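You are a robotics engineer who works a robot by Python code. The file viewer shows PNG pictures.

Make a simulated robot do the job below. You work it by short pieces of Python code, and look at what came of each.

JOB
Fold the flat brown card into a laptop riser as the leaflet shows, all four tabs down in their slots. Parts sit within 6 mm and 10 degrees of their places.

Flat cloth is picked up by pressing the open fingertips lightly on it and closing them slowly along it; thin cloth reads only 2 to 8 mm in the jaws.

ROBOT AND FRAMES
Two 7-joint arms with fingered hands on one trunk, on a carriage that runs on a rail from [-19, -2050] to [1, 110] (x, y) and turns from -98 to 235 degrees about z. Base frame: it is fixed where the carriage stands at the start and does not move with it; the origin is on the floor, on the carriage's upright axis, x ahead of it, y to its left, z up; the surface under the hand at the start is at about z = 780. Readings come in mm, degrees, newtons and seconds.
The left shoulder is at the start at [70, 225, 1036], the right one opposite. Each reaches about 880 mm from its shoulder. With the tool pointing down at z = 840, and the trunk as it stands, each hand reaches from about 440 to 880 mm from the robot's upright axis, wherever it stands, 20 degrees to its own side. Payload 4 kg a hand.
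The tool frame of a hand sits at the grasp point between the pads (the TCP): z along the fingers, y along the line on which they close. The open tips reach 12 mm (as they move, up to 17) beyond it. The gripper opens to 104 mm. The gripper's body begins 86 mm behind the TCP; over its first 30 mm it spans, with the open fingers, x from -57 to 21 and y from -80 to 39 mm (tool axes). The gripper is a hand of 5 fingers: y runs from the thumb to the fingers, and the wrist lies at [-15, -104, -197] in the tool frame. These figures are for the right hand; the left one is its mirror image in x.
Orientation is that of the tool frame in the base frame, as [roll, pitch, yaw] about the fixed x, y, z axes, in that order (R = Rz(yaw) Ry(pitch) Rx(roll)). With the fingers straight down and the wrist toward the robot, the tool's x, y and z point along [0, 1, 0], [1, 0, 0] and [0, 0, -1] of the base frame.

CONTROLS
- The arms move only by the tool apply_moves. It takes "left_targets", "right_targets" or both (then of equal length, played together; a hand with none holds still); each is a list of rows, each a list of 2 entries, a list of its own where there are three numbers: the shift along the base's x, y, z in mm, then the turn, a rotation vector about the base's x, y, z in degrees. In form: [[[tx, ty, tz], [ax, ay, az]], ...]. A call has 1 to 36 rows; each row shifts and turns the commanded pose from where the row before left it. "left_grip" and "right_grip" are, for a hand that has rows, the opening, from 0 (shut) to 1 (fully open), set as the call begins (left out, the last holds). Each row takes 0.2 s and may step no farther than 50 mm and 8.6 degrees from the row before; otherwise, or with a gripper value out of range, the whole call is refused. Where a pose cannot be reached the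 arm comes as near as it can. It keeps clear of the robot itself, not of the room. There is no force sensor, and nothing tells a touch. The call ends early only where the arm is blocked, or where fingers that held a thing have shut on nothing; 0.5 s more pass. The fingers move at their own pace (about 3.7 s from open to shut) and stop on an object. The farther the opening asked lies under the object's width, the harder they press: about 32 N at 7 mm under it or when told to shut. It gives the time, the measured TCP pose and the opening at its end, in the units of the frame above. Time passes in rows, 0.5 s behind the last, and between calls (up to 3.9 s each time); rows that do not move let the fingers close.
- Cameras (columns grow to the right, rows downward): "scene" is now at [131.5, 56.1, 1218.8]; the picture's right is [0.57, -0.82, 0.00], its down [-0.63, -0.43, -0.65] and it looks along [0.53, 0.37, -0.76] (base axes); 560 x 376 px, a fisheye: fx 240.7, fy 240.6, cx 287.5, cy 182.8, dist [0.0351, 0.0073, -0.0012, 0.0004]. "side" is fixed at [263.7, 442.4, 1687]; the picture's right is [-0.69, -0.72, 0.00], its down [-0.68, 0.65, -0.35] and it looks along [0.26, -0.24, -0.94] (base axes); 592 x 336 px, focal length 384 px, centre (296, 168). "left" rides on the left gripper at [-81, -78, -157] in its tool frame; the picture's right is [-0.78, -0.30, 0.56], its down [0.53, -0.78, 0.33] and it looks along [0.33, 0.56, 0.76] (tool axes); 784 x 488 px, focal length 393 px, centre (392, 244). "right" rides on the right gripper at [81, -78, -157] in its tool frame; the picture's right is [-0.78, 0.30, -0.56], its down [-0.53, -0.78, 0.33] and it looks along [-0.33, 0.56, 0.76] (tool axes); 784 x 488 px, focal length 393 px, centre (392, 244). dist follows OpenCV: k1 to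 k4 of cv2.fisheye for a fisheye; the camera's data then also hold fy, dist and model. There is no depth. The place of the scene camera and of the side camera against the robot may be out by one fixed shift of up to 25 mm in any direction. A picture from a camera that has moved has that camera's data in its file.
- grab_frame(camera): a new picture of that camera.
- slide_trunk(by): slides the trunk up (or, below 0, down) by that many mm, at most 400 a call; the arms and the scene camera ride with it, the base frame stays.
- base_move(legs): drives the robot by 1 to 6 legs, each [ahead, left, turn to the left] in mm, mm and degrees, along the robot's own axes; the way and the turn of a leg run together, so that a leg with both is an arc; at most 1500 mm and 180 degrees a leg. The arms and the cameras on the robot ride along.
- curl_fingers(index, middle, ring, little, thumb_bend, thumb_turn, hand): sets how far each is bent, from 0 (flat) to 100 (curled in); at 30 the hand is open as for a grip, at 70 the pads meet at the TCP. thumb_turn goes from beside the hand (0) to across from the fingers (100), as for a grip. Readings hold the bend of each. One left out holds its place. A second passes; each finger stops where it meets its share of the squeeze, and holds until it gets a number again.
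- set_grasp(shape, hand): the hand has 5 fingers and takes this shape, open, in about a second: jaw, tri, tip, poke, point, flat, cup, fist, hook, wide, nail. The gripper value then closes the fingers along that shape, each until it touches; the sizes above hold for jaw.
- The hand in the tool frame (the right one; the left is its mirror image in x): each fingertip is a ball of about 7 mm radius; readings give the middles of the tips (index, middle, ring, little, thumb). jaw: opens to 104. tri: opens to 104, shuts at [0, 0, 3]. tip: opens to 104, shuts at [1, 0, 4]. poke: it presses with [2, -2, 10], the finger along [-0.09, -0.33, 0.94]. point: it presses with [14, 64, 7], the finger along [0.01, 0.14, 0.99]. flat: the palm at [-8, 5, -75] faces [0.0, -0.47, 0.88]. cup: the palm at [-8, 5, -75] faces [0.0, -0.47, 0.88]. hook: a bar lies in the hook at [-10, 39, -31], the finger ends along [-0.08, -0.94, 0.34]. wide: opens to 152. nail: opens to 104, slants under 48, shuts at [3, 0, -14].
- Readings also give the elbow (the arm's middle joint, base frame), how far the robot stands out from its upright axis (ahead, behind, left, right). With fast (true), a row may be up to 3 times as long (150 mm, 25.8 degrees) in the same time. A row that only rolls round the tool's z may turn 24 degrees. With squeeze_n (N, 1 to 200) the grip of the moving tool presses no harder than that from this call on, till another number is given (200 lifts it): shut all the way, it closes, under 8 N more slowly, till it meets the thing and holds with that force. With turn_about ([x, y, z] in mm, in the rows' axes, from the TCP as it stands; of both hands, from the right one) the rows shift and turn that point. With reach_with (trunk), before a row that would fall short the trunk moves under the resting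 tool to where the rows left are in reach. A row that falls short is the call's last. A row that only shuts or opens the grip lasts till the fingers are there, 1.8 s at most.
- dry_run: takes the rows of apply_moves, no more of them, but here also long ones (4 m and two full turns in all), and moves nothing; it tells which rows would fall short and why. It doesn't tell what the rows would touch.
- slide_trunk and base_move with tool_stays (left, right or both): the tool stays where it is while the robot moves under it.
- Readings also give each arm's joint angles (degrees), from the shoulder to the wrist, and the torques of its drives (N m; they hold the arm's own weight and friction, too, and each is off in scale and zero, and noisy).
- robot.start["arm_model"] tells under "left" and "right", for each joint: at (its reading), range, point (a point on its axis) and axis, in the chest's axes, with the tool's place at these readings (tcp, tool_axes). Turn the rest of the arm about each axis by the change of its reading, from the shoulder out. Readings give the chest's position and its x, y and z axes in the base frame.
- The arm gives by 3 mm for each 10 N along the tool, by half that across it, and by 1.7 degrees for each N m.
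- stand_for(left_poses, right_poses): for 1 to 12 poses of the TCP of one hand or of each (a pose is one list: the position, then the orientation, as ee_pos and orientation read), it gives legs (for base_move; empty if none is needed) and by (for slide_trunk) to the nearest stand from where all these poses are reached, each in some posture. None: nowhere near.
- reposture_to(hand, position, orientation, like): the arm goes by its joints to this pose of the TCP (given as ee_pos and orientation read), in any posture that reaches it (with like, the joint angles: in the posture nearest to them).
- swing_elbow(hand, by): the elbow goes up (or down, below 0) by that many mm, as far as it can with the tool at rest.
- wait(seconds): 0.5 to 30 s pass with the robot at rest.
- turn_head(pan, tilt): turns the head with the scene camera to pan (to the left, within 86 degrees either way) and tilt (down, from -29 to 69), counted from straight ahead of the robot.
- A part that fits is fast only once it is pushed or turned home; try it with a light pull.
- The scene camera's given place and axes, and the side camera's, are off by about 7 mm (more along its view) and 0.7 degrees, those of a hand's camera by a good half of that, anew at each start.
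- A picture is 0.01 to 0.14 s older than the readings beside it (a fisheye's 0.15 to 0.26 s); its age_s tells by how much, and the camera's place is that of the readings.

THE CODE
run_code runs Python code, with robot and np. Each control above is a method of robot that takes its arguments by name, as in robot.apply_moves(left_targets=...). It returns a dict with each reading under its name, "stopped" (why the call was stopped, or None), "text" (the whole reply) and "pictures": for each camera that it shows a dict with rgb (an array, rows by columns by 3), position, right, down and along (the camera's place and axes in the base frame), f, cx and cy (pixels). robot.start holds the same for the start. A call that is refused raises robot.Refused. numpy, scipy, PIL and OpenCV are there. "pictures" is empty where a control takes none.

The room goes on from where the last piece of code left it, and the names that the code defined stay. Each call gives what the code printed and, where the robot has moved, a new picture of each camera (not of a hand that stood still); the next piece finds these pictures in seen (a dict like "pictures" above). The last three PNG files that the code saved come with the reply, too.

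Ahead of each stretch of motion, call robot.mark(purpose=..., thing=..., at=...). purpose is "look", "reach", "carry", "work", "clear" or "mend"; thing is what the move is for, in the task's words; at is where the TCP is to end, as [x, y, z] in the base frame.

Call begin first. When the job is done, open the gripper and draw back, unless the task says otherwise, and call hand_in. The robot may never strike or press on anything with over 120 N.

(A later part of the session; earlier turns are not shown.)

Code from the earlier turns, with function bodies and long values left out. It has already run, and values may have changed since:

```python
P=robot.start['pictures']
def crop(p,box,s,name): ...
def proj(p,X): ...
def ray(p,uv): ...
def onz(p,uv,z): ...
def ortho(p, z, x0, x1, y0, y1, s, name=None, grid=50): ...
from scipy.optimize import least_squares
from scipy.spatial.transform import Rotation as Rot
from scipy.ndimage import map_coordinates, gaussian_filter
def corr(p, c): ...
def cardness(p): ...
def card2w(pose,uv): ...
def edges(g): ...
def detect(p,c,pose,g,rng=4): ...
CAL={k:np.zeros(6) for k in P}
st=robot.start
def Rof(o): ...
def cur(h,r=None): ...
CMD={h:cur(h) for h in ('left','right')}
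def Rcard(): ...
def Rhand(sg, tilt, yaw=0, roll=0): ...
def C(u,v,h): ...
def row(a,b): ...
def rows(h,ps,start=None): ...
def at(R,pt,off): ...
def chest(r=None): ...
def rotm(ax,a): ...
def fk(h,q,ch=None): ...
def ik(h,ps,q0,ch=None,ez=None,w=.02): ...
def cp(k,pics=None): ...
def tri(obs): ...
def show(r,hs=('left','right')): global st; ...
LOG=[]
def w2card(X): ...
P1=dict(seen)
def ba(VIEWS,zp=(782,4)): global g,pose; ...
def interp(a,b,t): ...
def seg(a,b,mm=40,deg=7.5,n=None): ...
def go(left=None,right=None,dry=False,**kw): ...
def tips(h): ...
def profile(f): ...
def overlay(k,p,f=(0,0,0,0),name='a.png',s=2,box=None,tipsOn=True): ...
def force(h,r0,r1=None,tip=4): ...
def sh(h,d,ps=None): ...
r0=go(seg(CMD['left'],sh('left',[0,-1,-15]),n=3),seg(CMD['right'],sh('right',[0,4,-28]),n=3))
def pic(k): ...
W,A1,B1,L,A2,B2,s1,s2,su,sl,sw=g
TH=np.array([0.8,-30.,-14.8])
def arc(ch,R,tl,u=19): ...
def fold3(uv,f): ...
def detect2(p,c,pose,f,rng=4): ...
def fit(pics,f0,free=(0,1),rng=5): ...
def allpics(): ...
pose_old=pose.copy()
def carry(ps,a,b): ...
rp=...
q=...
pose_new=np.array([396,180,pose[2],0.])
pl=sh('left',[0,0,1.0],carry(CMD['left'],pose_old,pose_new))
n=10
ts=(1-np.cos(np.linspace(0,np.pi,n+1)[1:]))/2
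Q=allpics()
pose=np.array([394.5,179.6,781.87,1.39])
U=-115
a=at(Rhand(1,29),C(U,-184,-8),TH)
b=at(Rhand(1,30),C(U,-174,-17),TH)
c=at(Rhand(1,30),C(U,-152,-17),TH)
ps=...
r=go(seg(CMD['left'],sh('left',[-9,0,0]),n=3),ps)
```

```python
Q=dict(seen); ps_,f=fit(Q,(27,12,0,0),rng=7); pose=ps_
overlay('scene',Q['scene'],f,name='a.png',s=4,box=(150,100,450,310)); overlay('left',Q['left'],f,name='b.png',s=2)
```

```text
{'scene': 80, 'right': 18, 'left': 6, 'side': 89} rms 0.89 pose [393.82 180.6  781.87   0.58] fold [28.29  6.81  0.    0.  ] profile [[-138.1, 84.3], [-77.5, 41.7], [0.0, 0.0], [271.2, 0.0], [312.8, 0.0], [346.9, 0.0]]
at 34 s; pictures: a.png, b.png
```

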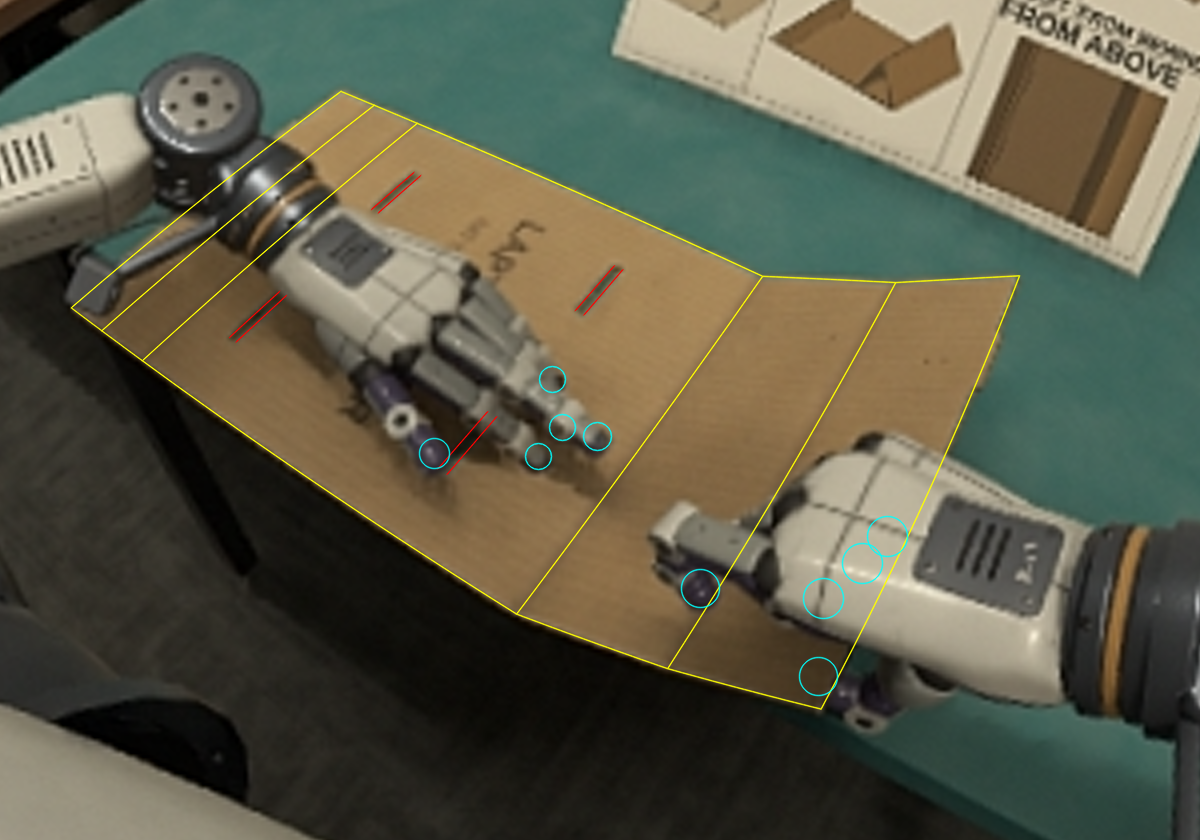

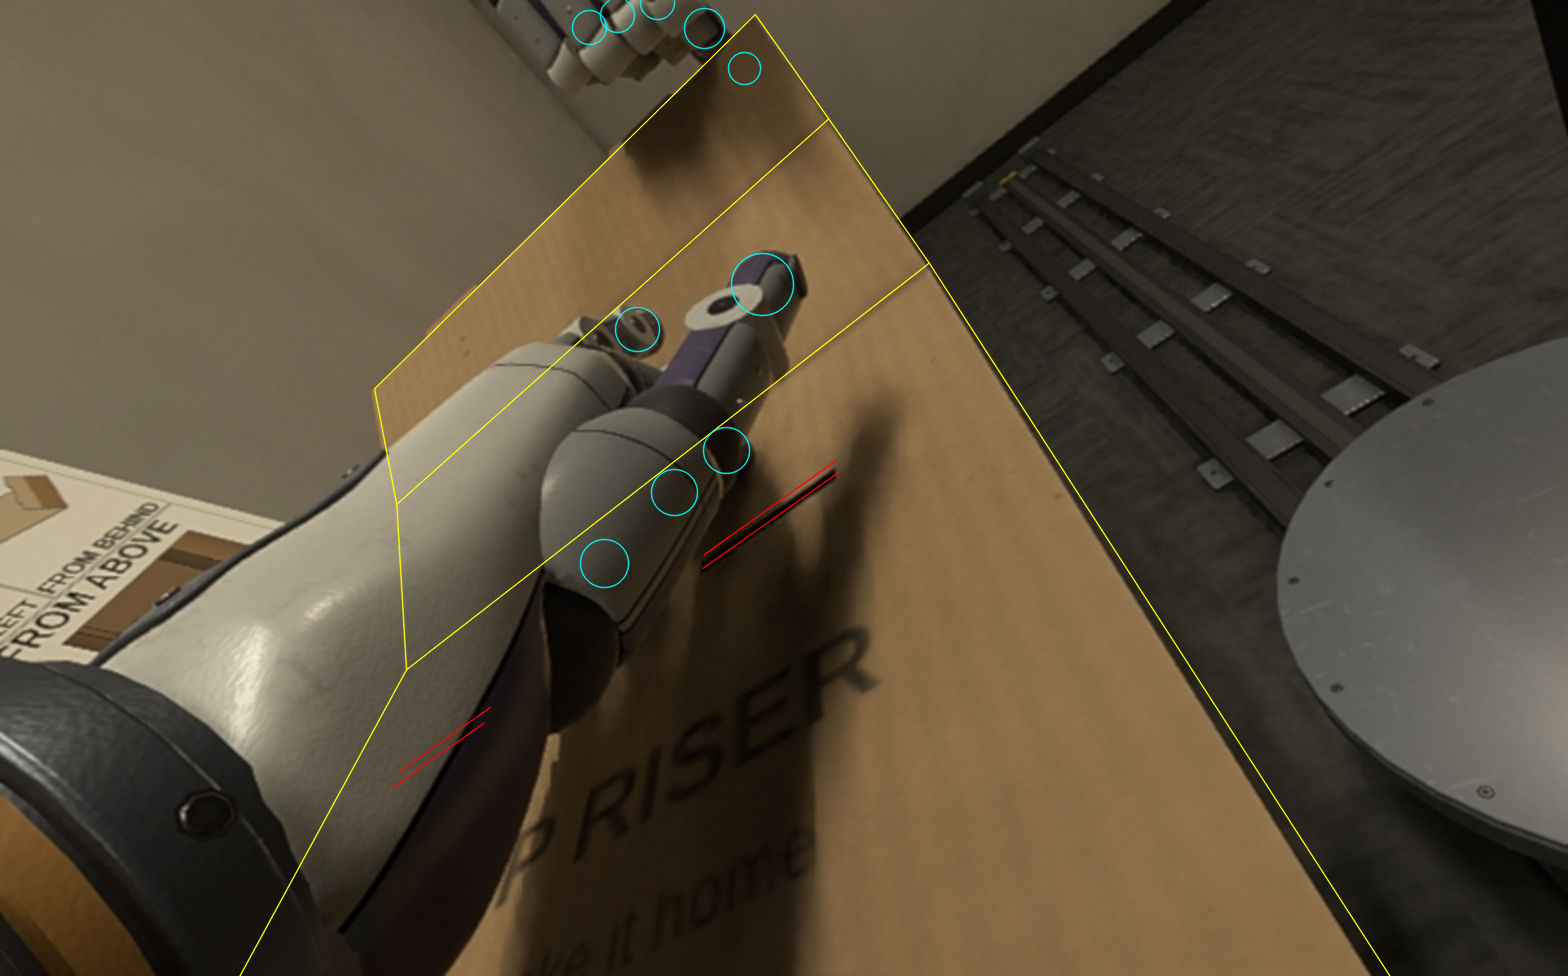

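```python
def onB(f1,f2,s,off=10,La=None):
    La=La or A1; a=np.radians(f1); b=np.radians(f1+f2)
    return np.array([-La*np.cos(a)-s*np.cos(b)-off*np.sin(b),La*np.sin(a)+s*np.sin(b)-off*np.cos(b)])
ps=[]
for f1 in np.linspace(28,92,9)[1:]:
    ps.append(at(Rhand(1,np.interp(f1,[28,92],[21,15])),C(np.interp(f1,[28,92],[-115,-60]),*onB(f1,np.interp(f1,[28,92],[7,10]),59)),TH))
for f2 in np.linspace(10,108,11)[1:]:
    ps.append(at(Rhand(1,np.interp(f2,[10,108],[15,7])),C(-60,*onB(92,f2,59)),TH))
robot.mark(purpose='work',thing="card's tall wall up, its outer flap over",at=list(ps[-1][0]))
r=go(None,ps); show(st,['left'])
Q=allpics(); ps_,f=fit(Q,(93,106,0,0),rng=6)
overlay('scene',Q['scene'],f,name='a.png',s=4,box=(150,80,450,310)); overlay('left',Q['left'],f,name='b.png',s=1.5)
```

```text
t 37.8 stopped None chest z 1034.7
right [333.8 273.5 854.1] err [ 0.12 -0.01  6.1 ] rot err [-0.2  -0.4  -0.18] gap 44.4 bend [62.0, 93.0, 95.0, 96.0, 40.0, 100.0]
   tips [[0.8, 28.7, -13.7], [-9.5, -3.5, -46.7], [-25.1, -7.0, -56.2], [-37.3, -8.7, -61.8], [1.4, -28.6, -14.4]]
   tips card [[-59.9, 120.4, 89.2], [-49.9, 84.5, 118.3], [-34.4, 79.8, 127.4], [-22.3, 77.4, 132.8], [-60.6, 63.4, 83.1]]
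   q [88.9, -6.2, -88.7, 97.4, 76.8, -49.1, 17.5] tau [17.86, -2.76, 2.12, 1.56, 0.41, -0.54, -0.09] elbow [406.3, -169.5, 1029.7]
t 37.8 stopped None chest z 1034.7
left [334.4 272.9 758.7] err [1.91 0.15 5.93] rot err [-1.22 -0.87  0.38] gap 48.8 bend [30.0, 5.0, 29.0, 46.0, 33.0, 16.0]
   tips [[5.2, 62.3, -0.8], [11.0, 100.2, -12.9], [26.5, 60.8, 0.5], [46.8, 38.6, -11.2], [-40.9, 55.6, -45.9]]
   tips card [[-55.5, 37.7, 6.1], [-51.0, 9.4, 34.3], [-34.1, 37.8, 4.6], [-13.1, 62.3, 5.2], [-101.3, 65.7, 42.4]]
   q [-23.2, 73.5, 7.3, 113.8, 134.8, -68.2, -90.0] tau [1.99, 10.86, 2.25, 1.25, -1.17, -0.35, 0.29] elbow [51.8, 551.1, 940.6]
{'scene': 11, 'side': 24, 'left': 0, 'right': 6} rms 1.55 pose [395.26 179.11 781.87   1.94] fold [ 91.93 100.61   0.     0.  ] profile [[75.3, 71.8], [3.0, 87.9], [0.0, 0.0], [271.2, 0.0], [312.8, 0.0], [346.9, 0.0]]
at 38 s; pictures: scene, right, side, a.png, b.png
```

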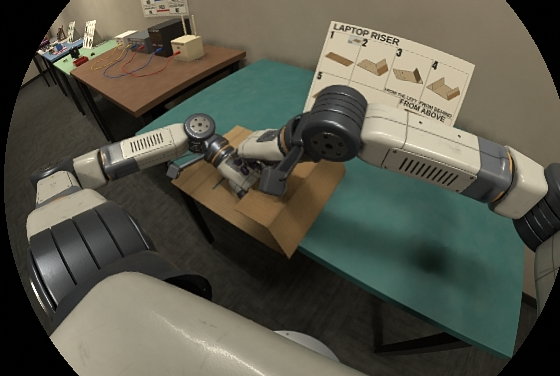

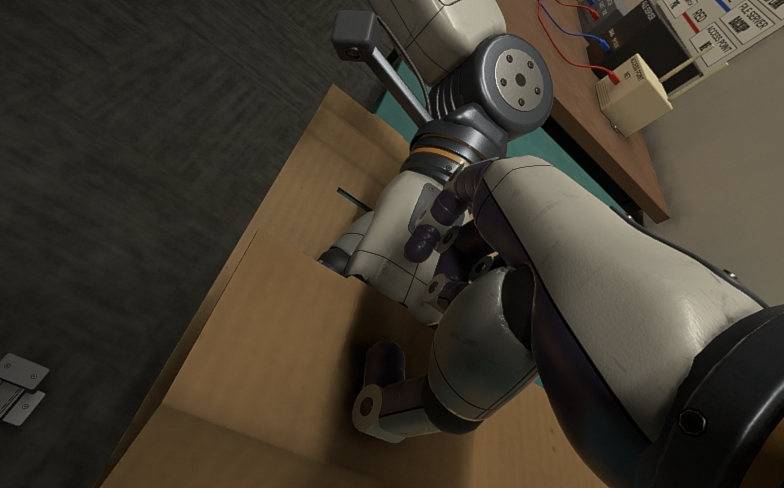

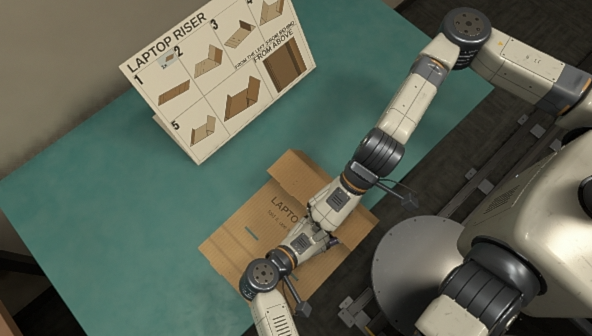

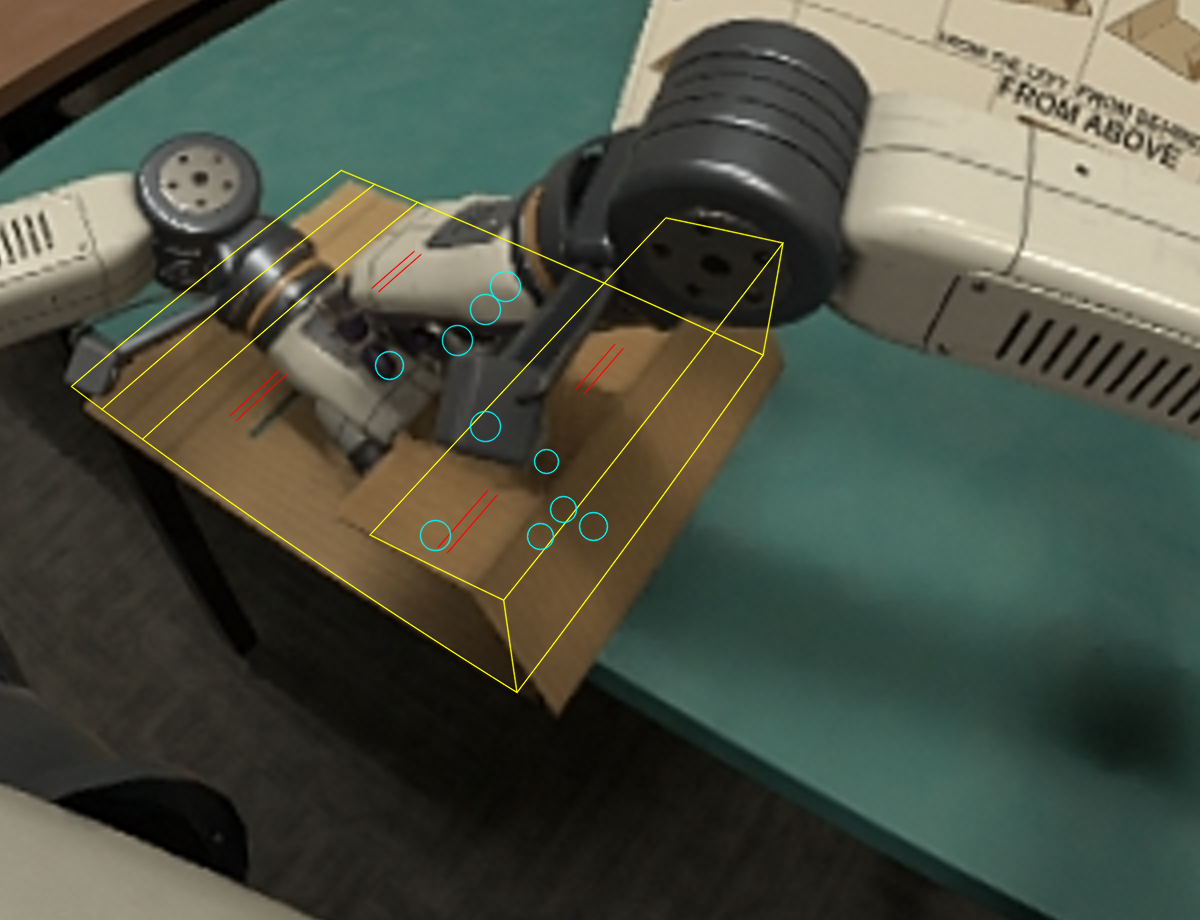

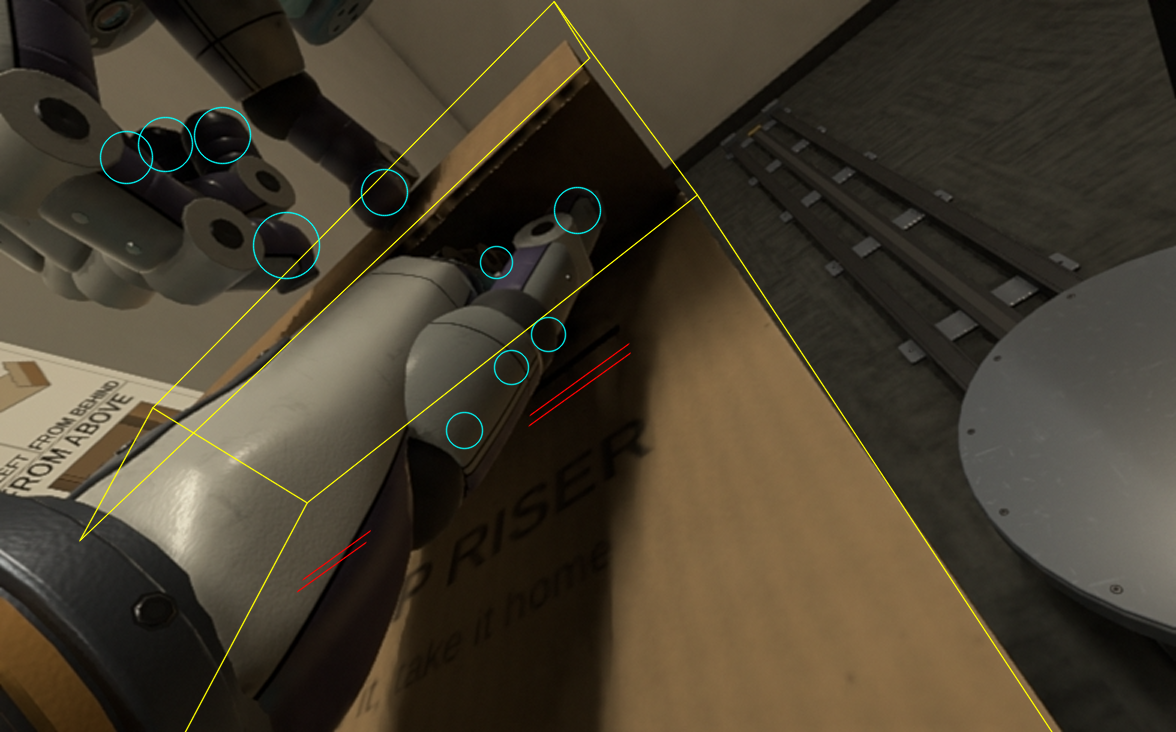

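```python
def fitpts(pics,obs,f0,free=(0,1)):
    # obs: camera, side (-1 near, +1 far), index in profile, pixel
    f=np.array(f0,float); free=list(free)
    def res(x):
        ff=f.copy(); ff[free]=x[3:]; pf=profile(ff); r=[]
        for k,sd,i,uv in obs:
            r+=list((proj(corr(pics[k],CAL[k]),card2w([x[0],x[1],pose[2],x[2]],[sd*W/2,*pf[i]]))-uv)/(3 if k in('left','right') else .8))
        return r
    S=least_squares(res,np.r_[pose[[0,1,3]],f[free]],loss='soft_l1'); f[free]=S.x[3:]; ps=pose.copy(); ps[[0,1,3]]=S.x[:3]
    print('res',S.fun.round(1),'\npose',ps,'fold',f,profile(f).round(1).tolist()); return ps,f
obs=[('scene',-1,2,(289,258.5)),('scene',-1,1,(269,228)),('scene',-1,0,(234.5,209.5)),('scene',1,2,(346.2,171.8)),('scene',-1,5,(171,181.2)),('scene',1,5,(237.2,125.2)),
('side',1,0,(265,168)),('side',1,5,(198,247)),('right',-1,0,(259,229)),('right',-1,1,(161,403)),('right',-1,5,(333,84)),('left',-1,1,(378,28)),('left',-1,0,(393,50))]
pose,f=fitpts(Q,obs,(115,75,0,0))
overlay('scene',Q['scene'],f,name='a.png',s=4,box=(150,80,450,310))
show(st)
# gravity model of the joint torques from free-air readings
def gravfeat(h,r):
    p,R,pts,axs=fk(h,r[h+'_joint angles'],chest(r)); cs=[(3,(pts[1]+pts[3])/2),(4,pts[3]),(5,(pts[3]+pts[5])/2),(6,pts[5]),(7,p+R@[0,-40,-110]),(7,p+R@[81 if h=='right' else -81,-78,-157])]
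    return np.array([[np.cross(axs[j],(c-pts[j])/1000)[2]*9.81*(j<n) for n,c in cs] for j in range(7)])
free_=[('left',robot.start),('right',robot.start)]+[(h,r) for r in LOG for h in('left','right') if r['clock']<14.5]+[('right',r) for r in LOG if r['clock'] in (22.2,27.0,30.8)]
MG={}
for h in ('left','right'):
    A=np.vstack([gravfeat(h,r) for hh,r in free_ if hh==h]); b=np.concatenate([r[h+'_joint torques'] for hh,r in free_ if hh==h]); w=np.tile(1/np.array([.6,.6,.4,.4,.12,.12,.08]),len(b)//7)
    A=np.hstack([A,np.tile(np.eye(7),(len(b)//7,1))])
    MG[h]=np.linalg.lstsq(np.vstack([A*w[:,None],np.diag(np.r_[[.05]*6,w[:7]])]),np.r_[b*w,np.zeros(13)],rcond=None)[0]; print(h,MG[h],np.std((A@MG[h]-b)*w))
def F(h,tip,r=None):
    r=r or st; return force(h,{h+'_joint torques':gravfeat(h,r)@MG[h][:6]+MG[h][6:]},r,tip)
for r in LOG[6:]: print(r['clock'],F('left',0,r),F('right',4,r))
```

```text
res [ 1.2 -0.5  0.3 -0.6  1.4 -0.2  1.2 -1.2  0.3  0.5  1.1 -0.2  3.   2.1 -0.6  0.1 -0.3  0.1  0.7 -0.8  0.3 -0.7  0.3 -2.3  0.6 -2. ] 
pose [396.68 161.   781.87   1.87] fold [117.34  68.08   0.     0.  ] [[114.2, 71.2], [40.4, 78.2], [0.0, 0.0], [271.2, 0.0], [312.8, 0.0], [346.9, 0.0]]
t 37.8 stopped None chest z 1034.7
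left [334.4 272.9 758.7] err [1.91 0.15 5.93] rot err [-1.22 -0.87  0.38] gap 48.8 bend [30.0, 5.0, 29.0, 46.0, 33.0, 16.0]
   tips [[5.2, 62.3, -0.8], [11.0, 100.2, -12.9], [26.5, 60.8, 0.5], [46.8, 38.6, -11.2], [-40.9, 55.6, -45.9]]
   tips card [[-56.8, 58.7, 6.1], [-53.0, 30.2, 34.3], [-35.5, 58.2, 4.6], [-13.9, 82.2, 5.2], [-102.0, 87.7, 42.4]]
   q [-23.2, 73.5, 7.3, 113.8, 134.8, -68.2, -90.0] tau [1.99, 10.86, 2.25, 1.25, -1.17, -0.35, 0.29] elbow [51.8, 551.1, 940.6]
right [333.8 273.5 854.1] err [ 0.12 -0.01  6.1 ] rot err [-0.2  -0.4  -0.18] gap 44.4 bend [62.0, 93.0, 95.0, 96.0, 40.0, 100.0]
   tips [[0.8, 28.7, -13.7], [-9.5, -3.5, -46.7], [-25.1, -7.0, -56.2], [-37.3, -8.7, -61.8], [1.4, -28.6, -14.4]]
   tips card [[-59.4, 141.4, 89.2], [-50.2, 105.3, 118.3], [-34.8, 100.3, 127.4], [-22.7, 97.6, 132.8], [-61.4, 84.4, 83.1]]
   q [88.9, -6.2, -88.7, 97.4, 76.8, -49.1, 17.5] tau [17.86, -2.76, 2.12, 1.56, 0.41, -0.54, -0.09] elbow [406.3, -169.5, 1029.7]
left [ 0.6   2.27 -0.1   0.93  1.31 -0.14  0.68  0.12 -0.82 -0.06 -0.02  0.01  0.02] 0.5046059127190736
right [ 2.04  3.78  1.35  0.25  1.23 -0.33  0.73 -2.1  -0.93  1.03  0.01  0.11 -0.03] 0.7543078495975698
14.8 [0.01 0.5  0.06] [ 0.02 -0.22  1.26]
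15.7 [ 0.5  -0.48  4.59] [ 0.17 -1.18  4.3 ]
17.5 [ 0.04  1.51 11.83] [ 0.18 -5.83  4.8 ]
19.0 [-1.65  2.54 11.05] [ 1.17 -6.63  0.98]
22.2 [-2.34  0.83 10.48] [ 0.21 -0.16  0.23]
25.1 [ 6.32 -0.08 14.14] [-0.76 -5.36  7.76]
27.0 [-1.97  1.39  7.79] [ 0.12 -0.07  0.5 ]
27.0 [-1.97  1.39  7.79] [ 0.12 -0.07  0.5 ]
28.3 [ 0.4  -3.2  13.59] [ 0.01 -0.04  0.18]
30.8 [ 4.77 -4.48 13.22] [ 0.7  -3.12  2.  ]
33.6 [ 2.08  1.03 11.78] [ 0.99 -3.95 -0.74]
37.8 [ 1.4   1.05 10.58] [ 2.4   1.31 12.58]
37.8 [ 1.4   1.05 10.58] [ 2.4   1.31 12.58]
37.8 [ 1.4   1.05 10.58] [ 2.4   1.31 12.58]
at 38 s; pictures: a.png
```

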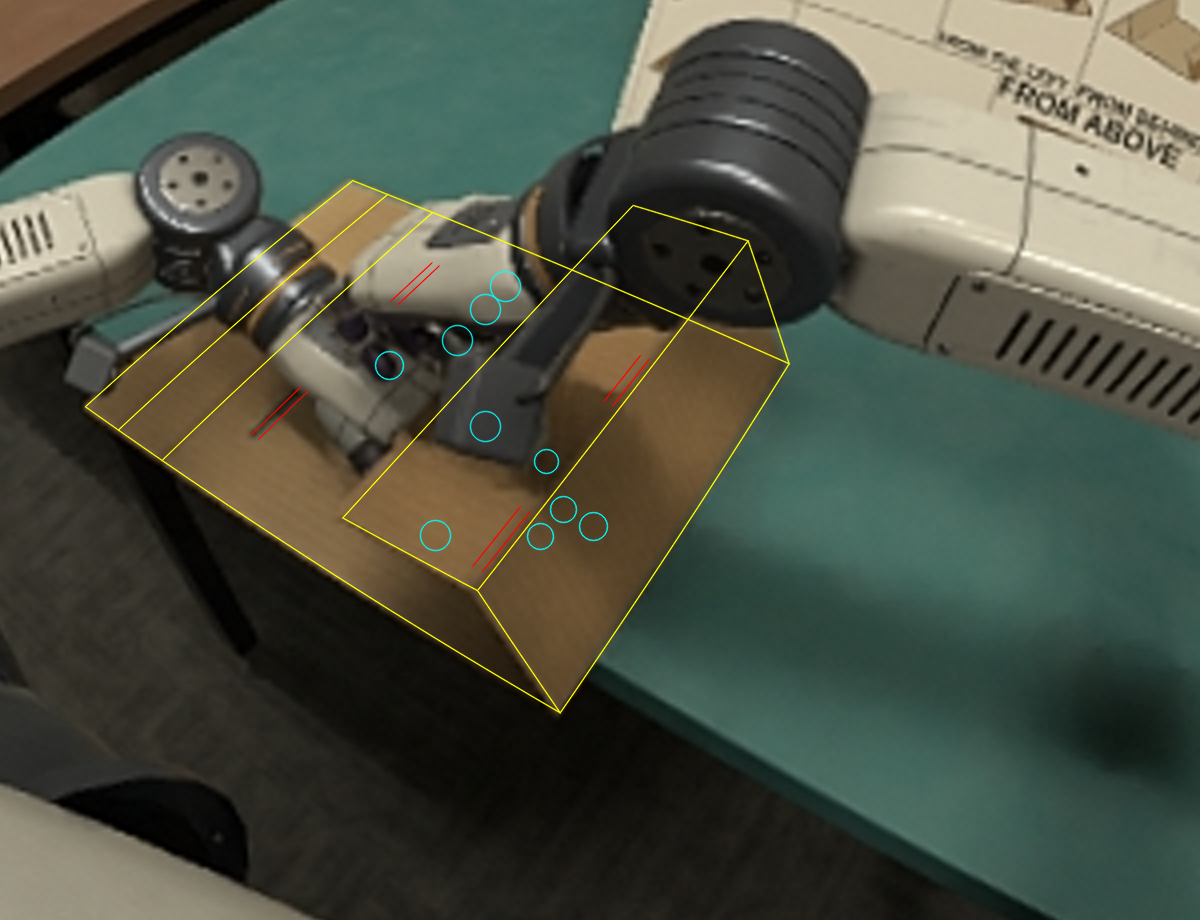

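```python
l1=sh('left',[0,0,14]); l2=sh('left',[0,130,14]); l3=sh('left',[0,132,0.5])
lp=[CMD['left']]*2+[sh('left',[0,0,8]),sh('left',[0,6,14])]+seg(sh('left',[0,6,14]),l2,n=4)+seg(l2,l3,n=3)
ra=sh('right',[0,-6,35]); rb=at(Rhand(1,18),C(-46,55,160),[0,45,5])
rp=seg(CMD['right'],ra,n=3)+seg(ra,rb,n=5)
robot.mark(purpose='reach',thing="card's base further back (left), tall flap's outer face (right)",at=list(rb[0]))
r=go(lp,rp)
r=robot.set_grasp(shape='jaw',hand='right'); show(r,['right']); print(F('left',0),F('right',1))
Q=allpics(); crop(Q['scene'],(150,80,450,310),4,'a.png')
```

```text
t 40.6 stopped None chest z 1037.5
left [327.1 406.1 758.4] err [-1.09  1.42  5.13] rot err [-1.21 -0.37  0.19] gap 49.1 bend [31.0, 0.0, 29.0, 46.0, 33.0, 16.0]
   tips [[5.2, 59.7, -1.0], [11.7, 106.0, -19.1], [27.8, 61.0, -0.6], [48.4, 39.9, -12.8], [-40.9, 55.6, -45.9]]
   tips card [[-59.6, 194.4, 4.7], [-55.2, 161.2, 42.1], [-37.1, 191.8, 5.1], [-15.1, 214.9, 6.5], [-104.5, 221.2, 42.5]]
   q [-31.4, 71.7, 22.2, 93.5, 137.5, -90.4, -100.8] tau [2.09, 11.26, 2.26, -0.08, -1.76, 0.18, 0.06] elbow [33.3, 550.6, 942.4]
right [349.7 169.3 929.6] err [-0.66 -0.85 -3.12] rot err [ 0.1  -0.1  -0.07] gap 44.6 bend [62.0, 93.0, 95.0, 96.0, 40.0, 100.0]
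   tips [[0.8, 28.7, -13.7], [-9.5, -3.5, -46.7], [-25.1, -7.0, -56.2], [-37.3, -8.7, -61.8], [1.1, -29.9, -14.9]]
   tips card [[-47.5, 32.9, 169.7], [-37.3, -8.0, 191.0], [-21.7, -14.3, 199.0], [-9.5, -17.7, 203.8], [-47.8, -23.2, 152.6]]
   q [89.9, 17.0, -81.4, 115.9, 85.0, -43.3, 10.5] tau [22.41, -1.99, 6.41, 1.06, 0.03, 1.12, -0.11] elbow [400.5, -303.7, 1039.2]
t 41.5 stopped None chest z 1037.4
right [349.8 168.8 930.1] err [-0.56 -1.35 -2.62] rot err [ 0.1  -0.1  -0.07] gap 93.4 bend [33.0, 32.0, 36.0, 42.0, 36.0, 98.0]
   tips [[5.7, 56.1, 3.1], [-11.3, 56.2, 4.2], [-28.1, 52.3, 0.9], [-44.7, 46.6, -14.3], [0.9, -57.9, 1.8]]
   tips card [[-52.3, 63.6, 162.7], [-35.3, 64.0, 161.7], [-18.5, 59.3, 163.7], [-1.9, 49.1, 176.4], [-47.5, -45.2, 128.5]]
   q [90.0, 17.0, -81.3, 115.8, 85.1, -43.4, 10.4] tau [22.48, -1.84, 6.68, 0.63, 0.06, 1.28, -0.14] elbow [401.0, -303.6, 1039.0]
[ 0.06 -1.22 14.14] [ 0.46 -1.37  0.2 ]
at 44 s; pictures: scene, right, left, side, a.png
```

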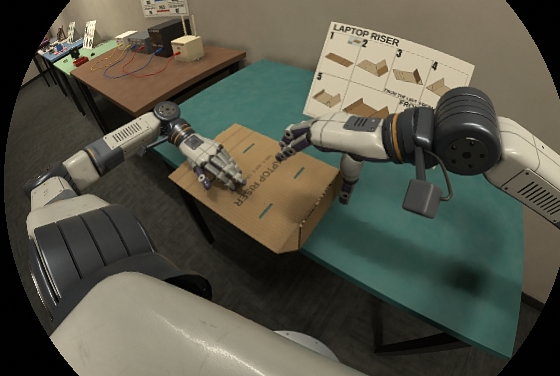

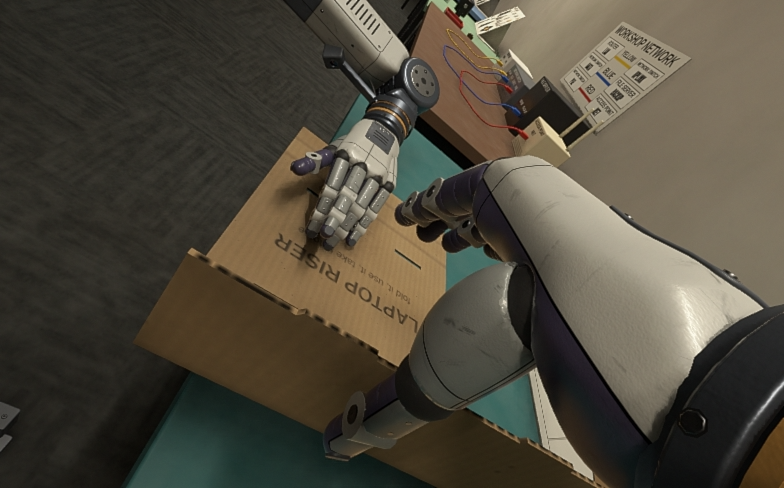

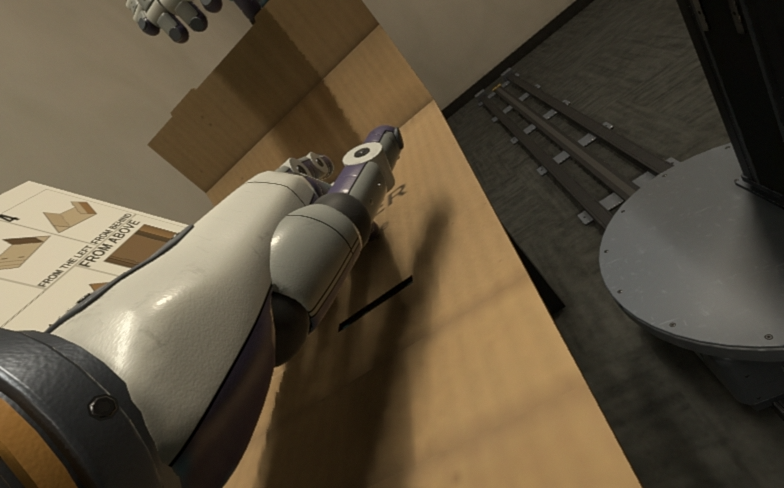

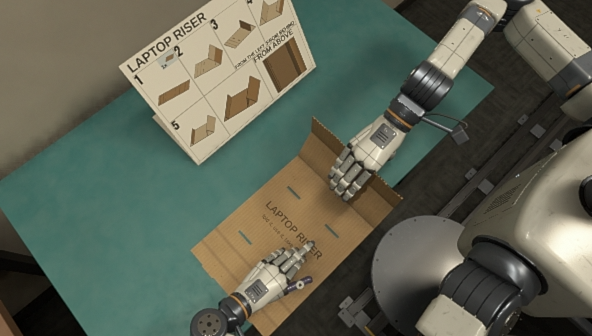

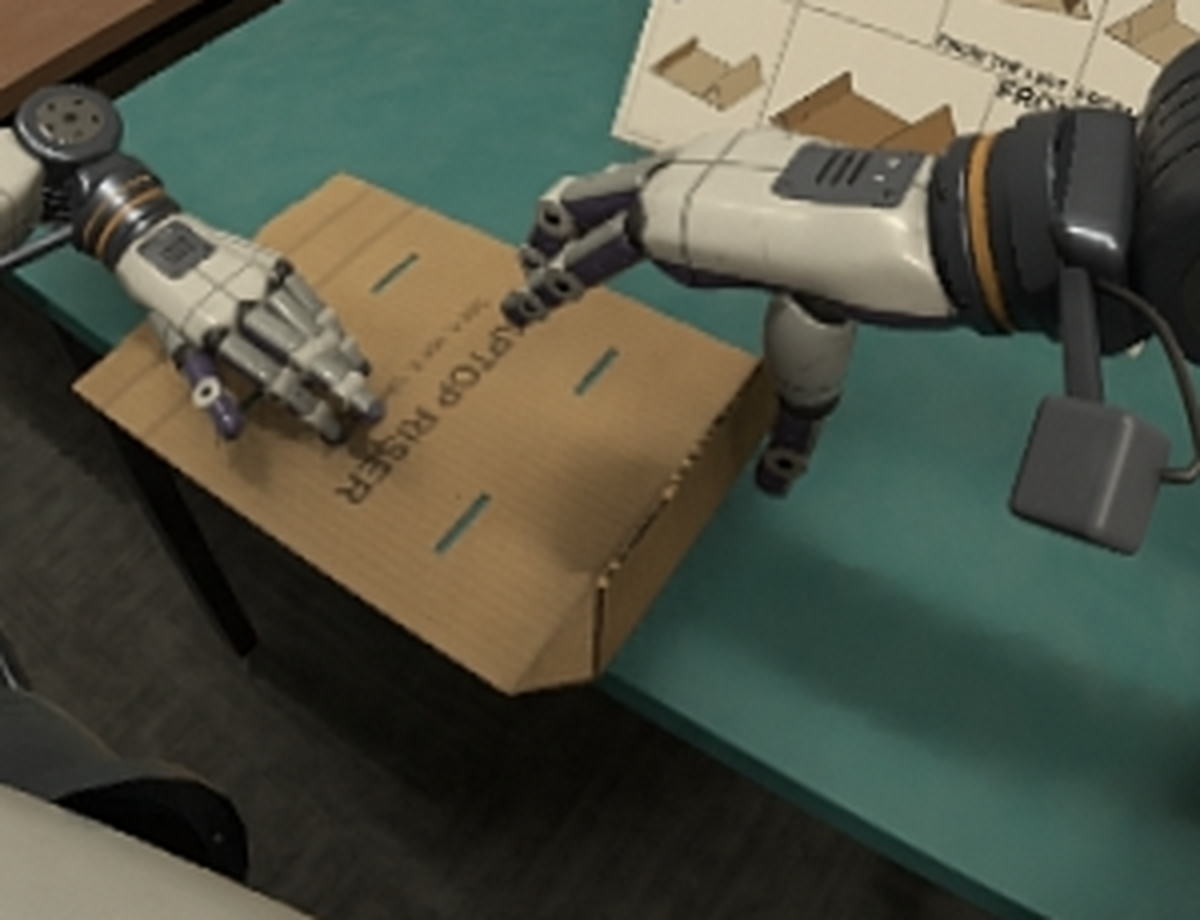

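```python
Q=dict(seen)
obs=[('scene',-1,2,(277.7,254)),('scene',-1,1,(299,250.3)),('scene',-1,0,(300.3,223.5)),('scene',-1,5,(168.2,176.8)),('scene',1,5,(235,123)),
('side',1,0,(313,117)),('side',1,5,(191,250)),('right',-1,0,(192,249)),('right',-1,1,(135,342)),('right',-1,5,(303,127)),('left',-1,1,(380,24)),('left',1,0,(148,145)),('left',-1,2,(433,100))]
pose,f=fitpts(Q,obs,(70,40,0,0)); pose,f=fit(Q,f,rng=3)
overlay('left',Q['left'],f,name='a.png',s=1.5);overlay('right',Q['right'],f,name='b.png',s=1.5); show(st)
```

```text
res [ 0.2 -0.6  1.1 -0.7  0.   2.6 -0.4 -0.2  0.5 -0.  -0.9 -0.8 -0.9  0.2  0.1 -0.7 -0.6 -0.1  0.3 -0.3 -0.1 -0.8 -0.4 -0.8  0.3 -1.2] 
pose [392.54 181.27 781.87   0.21] fold [58.74 33.5   0.    0.  ] [[-42.8, 149.3], [-45.7, 75.2], [0.0, 0.0], [271.2, 0.0], [312.8, 0.0], [346.9, 0.0]]
{'scene': 48, 'right': 22, 'left': 12, 'side': 81} rms 1.04 pose [392.25 181.48 781.87   0.19] fold [58.41 31.53  0.    0.  ] profile [[-46.2, 149.1], [-46.1, 75.0], [0.0, 0.0], [271.2, 0.0], [312.8, 0.0], [346.9, 0.0]]
t 41.5 stopped None chest z 1037.4
left [328.  405.6 759.8] err [-0.19  0.92  6.53] rot err [-1.62 -0.66 -0.02] gap 49.4 bend [32.0, 0.0, 30.0, 43.0, 33.0, 16.0]
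   tips [[5.1, 59.0, 0.1], [11.7, 106.0, -19.1], [27.6, 58.6, 0.1], [50.3, 41.5, -12.9], [-40.9, 55.6, -45.9]]
   tips card [[-60.4, 171.9, 5.2], [-55.3, 138.9, 44.1], [-37.9, 171.5, 5.3], [-14.6, 192.0, 9.2], [-106.1, 197.6, 43.9]]
   q [-31.3, 71.6, 22.2, 93.4, 137.6, -90.4, -101.0] tau [1.65, 10.85, 2.16, -0.12, -2.29, 0.39, 0.13] elbow [32.1, 548.7, 944.0]
right [349.8 168.8 930.1] err [-0.56 -1.35 -2.62] rot err [ 0.1  -0.1  -0.07] gap 93.4 bend [33.0, 32.0, 36.0, 42.0, 36.0, 98.0]
   tips [[5.7, 56.1, 3.1], [-11.3, 56.2, 4.2], [-28.1, 52.3, 0.9], [-44.7, 46.6, -14.3], [0.9, -57.9, 1.8]]
   tips card [[-49.7, 41.6, 162.7], [-32.8, 42.5, 161.7], [-15.8, 38.2, 163.7], [1.0, 28.6, 176.4], [-41.8, -67.0, 128.5]]
   q [90.0, 17.0, -81.3, 115.8, 85.1, -43.4, 10.4] tau [22.48, -1.84, 6.68, 0.63, 0.06, 1.28, -0.14] elbow [401.0, -303.6, 1039.0]
at 44 s; pictures: a.png, b.png
```

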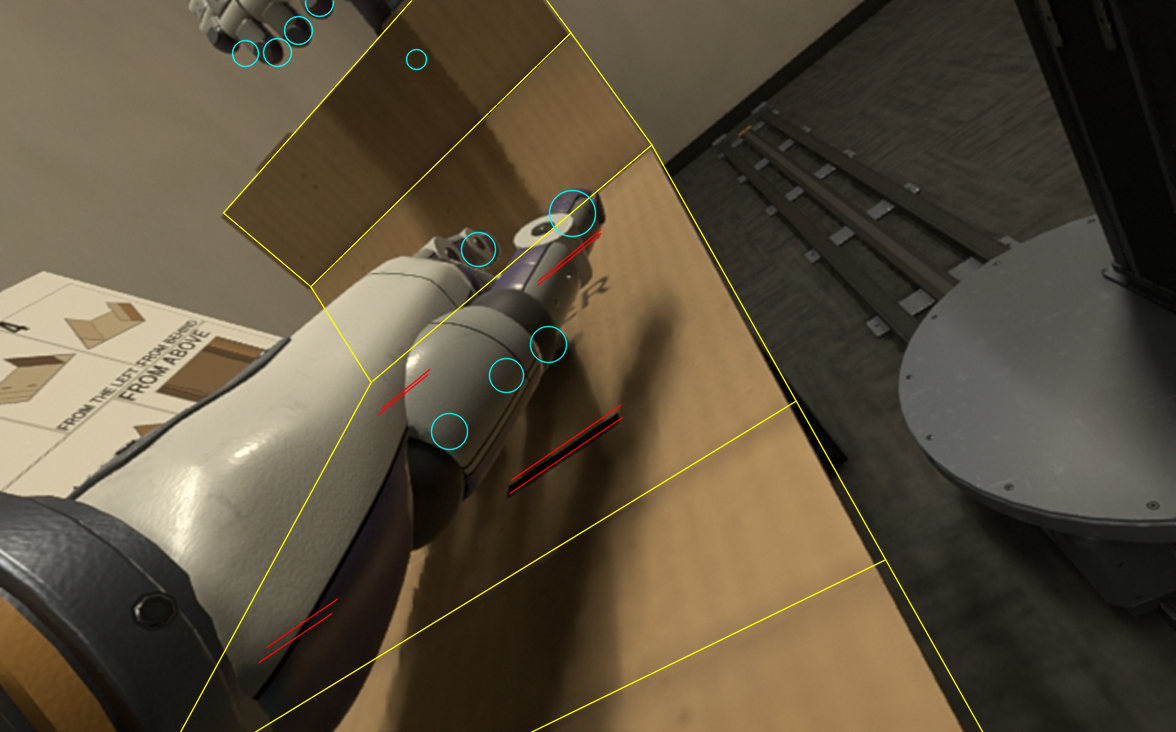

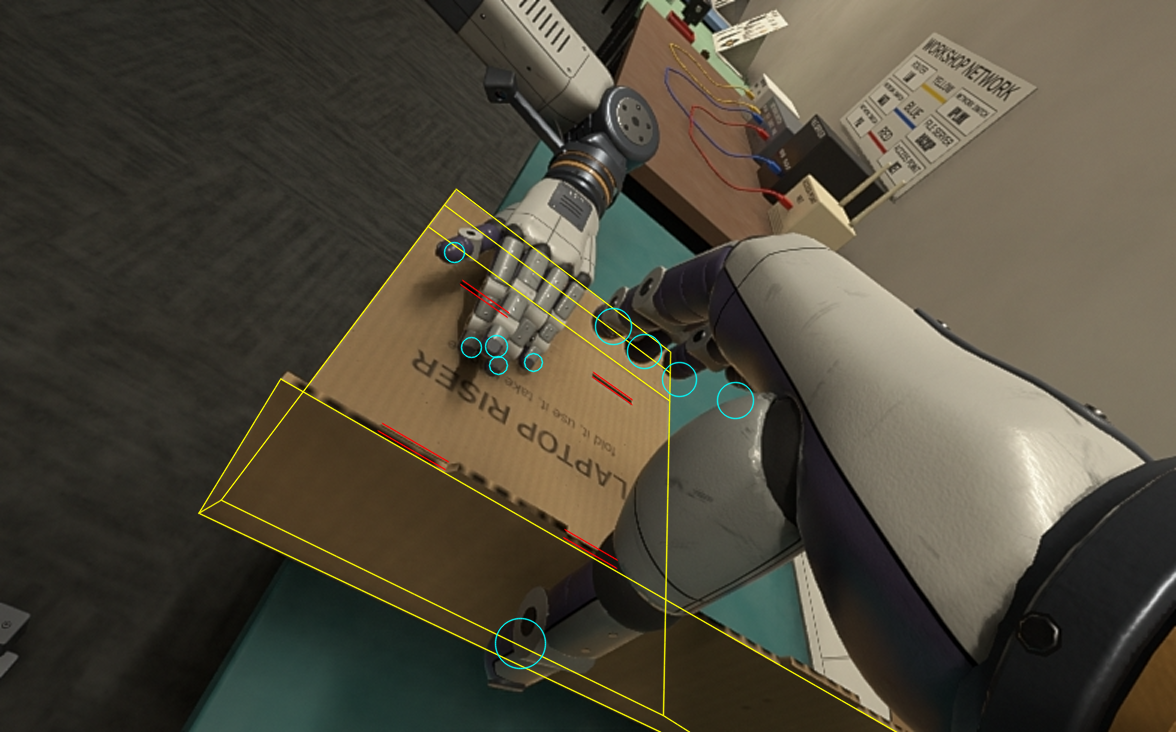

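```python
FT=np.array([-3,45,6.]); U=-30
a=at(Rhand(1,28),C(U,-45,170),FT); b=at(Rhand(1,33),C(U,-62,158),FT); c=at(Rhand(1,35),C(U,-58,142),FT)
ps=seg(CMD['right'],a,35)+[b,c]
key=np.array([(58.5,33,66,35),(73,40,64.5,35),(90.5,50,62,33),(105,60,60,27),(116,68,59,18),(132,76,58,3)])
def along(key,n):
    t=key[:,0]+key[:,1]; return np.stack([np.interp(np.linspace(t[0],t[-1],n+1)[1:],t,key[:,j]) for j in range(key.shape[1])],1)
ps+=[at(Rhand(1,tl),C(U,*onB(f1,f2,s,9)),FT) for f1,f2,s,tl in along(key,13)]
robot.mark(purpose='work',thing="card's tall flap: curl it over toward its slots",at=list(ps[-1][0]))
r=go(None,ps,right_grip=0.72); print(F('left',0),F('right',1))
Q=allpics(); crop(Q['scene'],(150,80,450,310),4,'a.png')
```

```text
t 49.3 stopped None chest z 1037.7
right [358.1 250.8 837.2] err [-0.93  0.36  5.58] rot err [ 0.9  -0.2   0.02] gap 77.2 bend [41.0, 41.0, 41.0, 42.0, 40.0, 99.0]
   tips [[5.9, 45.4, 3.5], [-11.0, 46.4, 3.0], [-28.1, 44.6, -0.3], [-42.5, 45.6, -13.8], [0.4, -46.4, 2.4]]
   tips card [[-39.8, 115.0, 54.9], [-22.9, 115.9, 55.5], [-5.9, 113.9, 58.8], [8.5, 114.0, 72.3], [-34.3, 23.3, 49.8]]
   q [85.3, -3.3, -87.7, 96.2, 78.1, -52.7, 11.3] tau [16.71, -2.22, 1.31, 2.18, 0.35, -1.29, -0.11] elbow [404.1, -183.5, 1012.0]
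[0.86 4.41 8.05] [ 1.45  0.05 13.19]
at 49 s; pictures: scene, right, side, a.png
```

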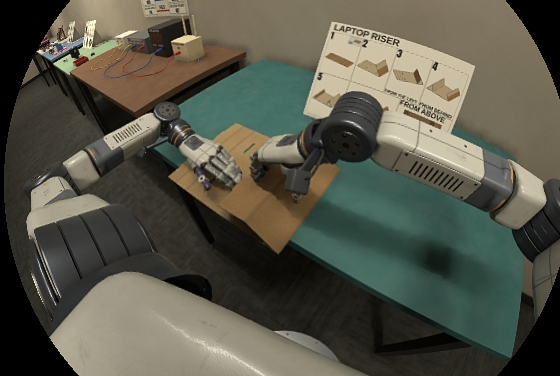

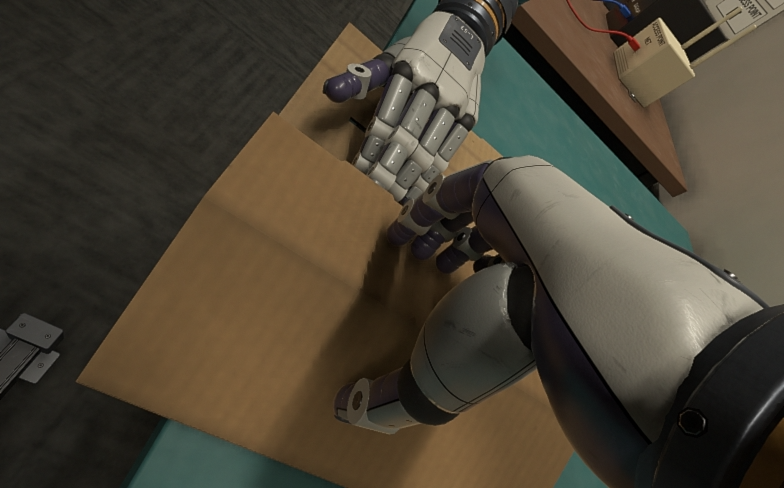

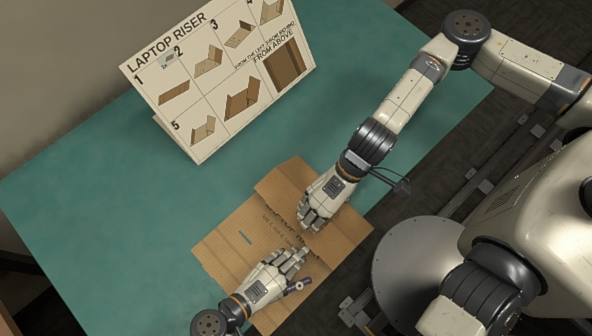

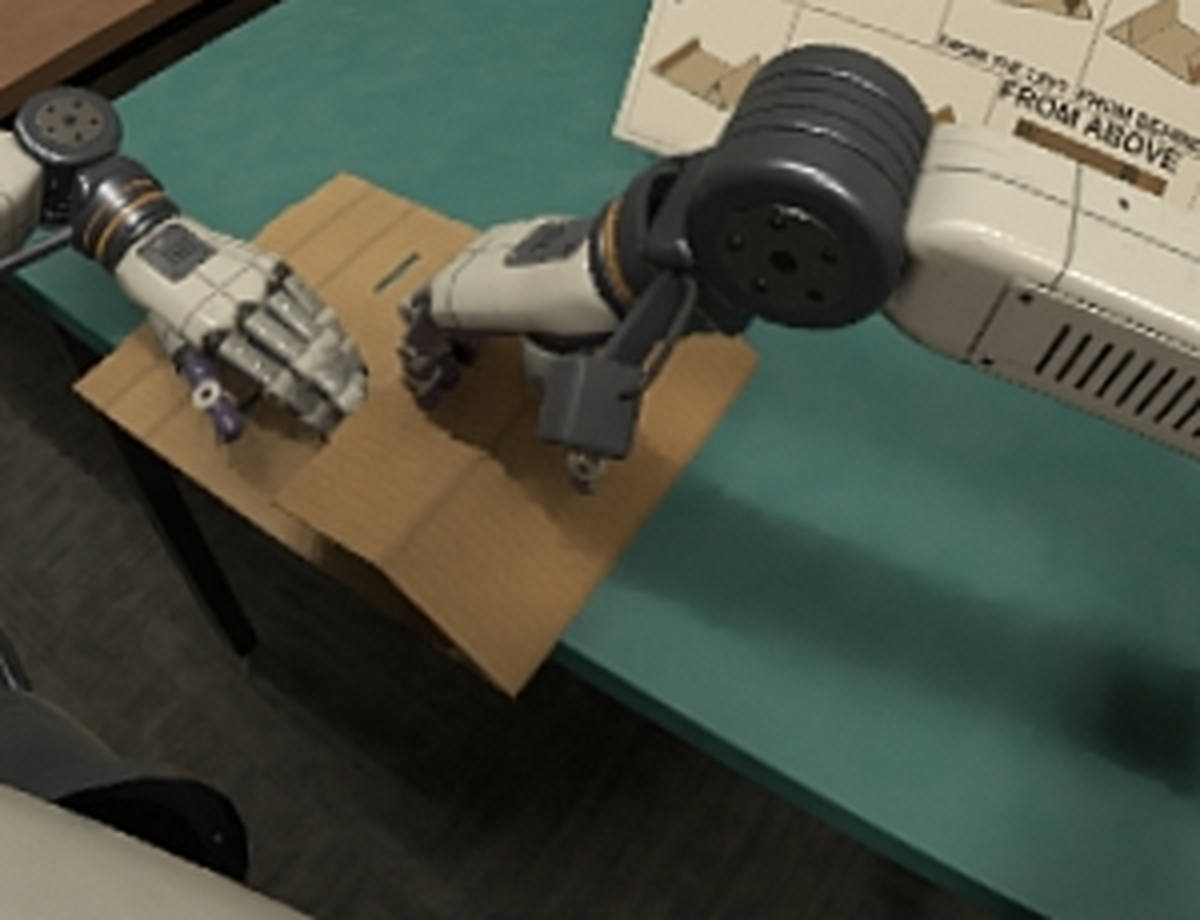

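```python
obs=[('scene',-1,2,(278.2,254.3)),('scene',-1,1,(244,221)),('scene',-1,0,(218,205)),('scene',-1,5,(168.3,176.8)),('scene',1,5,(235.5,123)),('scene',1,2,(340,169.5)),
('side',1,0,(254,188)),('side',1,5,(191,250)),('side',-1,2,(374,228)),('right',-1,0,(275,112)),('right',-1,1,(207,193)),('right',-1,2,(77,381)),('right',-1,5,(350,22))]
pose,f=fitpts(Q,obs,(140,50,0,0)); show(st)
overlay('left',Q['left'],f,name='a.png',s=2);overlay('right',Q['right'],f,name='b.png',s=1.5)
```

```text
res [ 0.4 -1.   1.2  0.6 -0.2  0.3  0.  -0.3  0.4 -0.1  0.8  0.1 -1.3 -0.1 -1.  -0.1  0.3 -0.  -0.9 -0.4 -0.6  0.1  0.2 -1.5 -0.4 -0.6] 
pose [393.09 180.92 781.87   0.21] fold [146.46  40.45   0.     0.  ] [[146.9, 39.7], [73.3, 48.6], [0.0, 0.0], [271.2, 0.0], [312.8, 0.0], [346.9, 0.0]]
t 49.3 stopped None chest z 1037.7
left [327.2 406.1 757.8] err [-0.99  1.42  4.53] rot err [-1.11 -0.37  0.29] gap 49.1 bend [29.0, 6.0, 28.0, 45.0, 33.0, 16.0]
   tips [[5.6, 61.9, -2.2], [10.8, 98.2, -11.3], [28.0, 62.3, -1.7], [48.4, 41.0, -11.7], [-40.9, 55.6, -45.9]]
   tips card [[-61.1, 171.2, 6.1], [-56.8, 142.9, 30.8], [-38.7, 170.0, 6.0], [-17.7, 193.0, 5.4], [-107.2, 197.9, 41.8]]
   q [-31.3, 71.6, 22.0, 93.2, 137.3, -90.3, -101.0] tau [2.4, 11.28, 2.73, 2.04, -0.29, -0.09, 0.17] elbow [32.1, 548.7, 944.0]
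right [358.1 250.8 837.2] err [-0.93  0.36  5.58] rot err [ 0.9  -0.2   0.02] gap 77.2 bend [41.0, 41.0, 41.0, 42.0, 40.0, 99.0]
   tips [[5.9, 45.4, 3.5], [-11.0, 46.4, 3.0], [-28.1, 44.6, -0.3], [-42.5, 45.6, -13.8], [0.4, -46.4, 2.4]]
   tips card [[-40.6, 115.5, 54.9], [-23.7, 116.5, 55.5], [-6.7, 114.5, 58.8], [7.7, 114.6, 72.3], [-35.1, 23.9, 49.8]]
   q [85.3, -3.3, -87.7, 96.2, 78.1, -52.7, 11.3] tau [16.71, -2.22, 1.31, 2.18, 0.35, -1.29, -0.11] elbow [404.1, -183.5, 1012.0]
at 49 s; pictures: a.png, b.png
```

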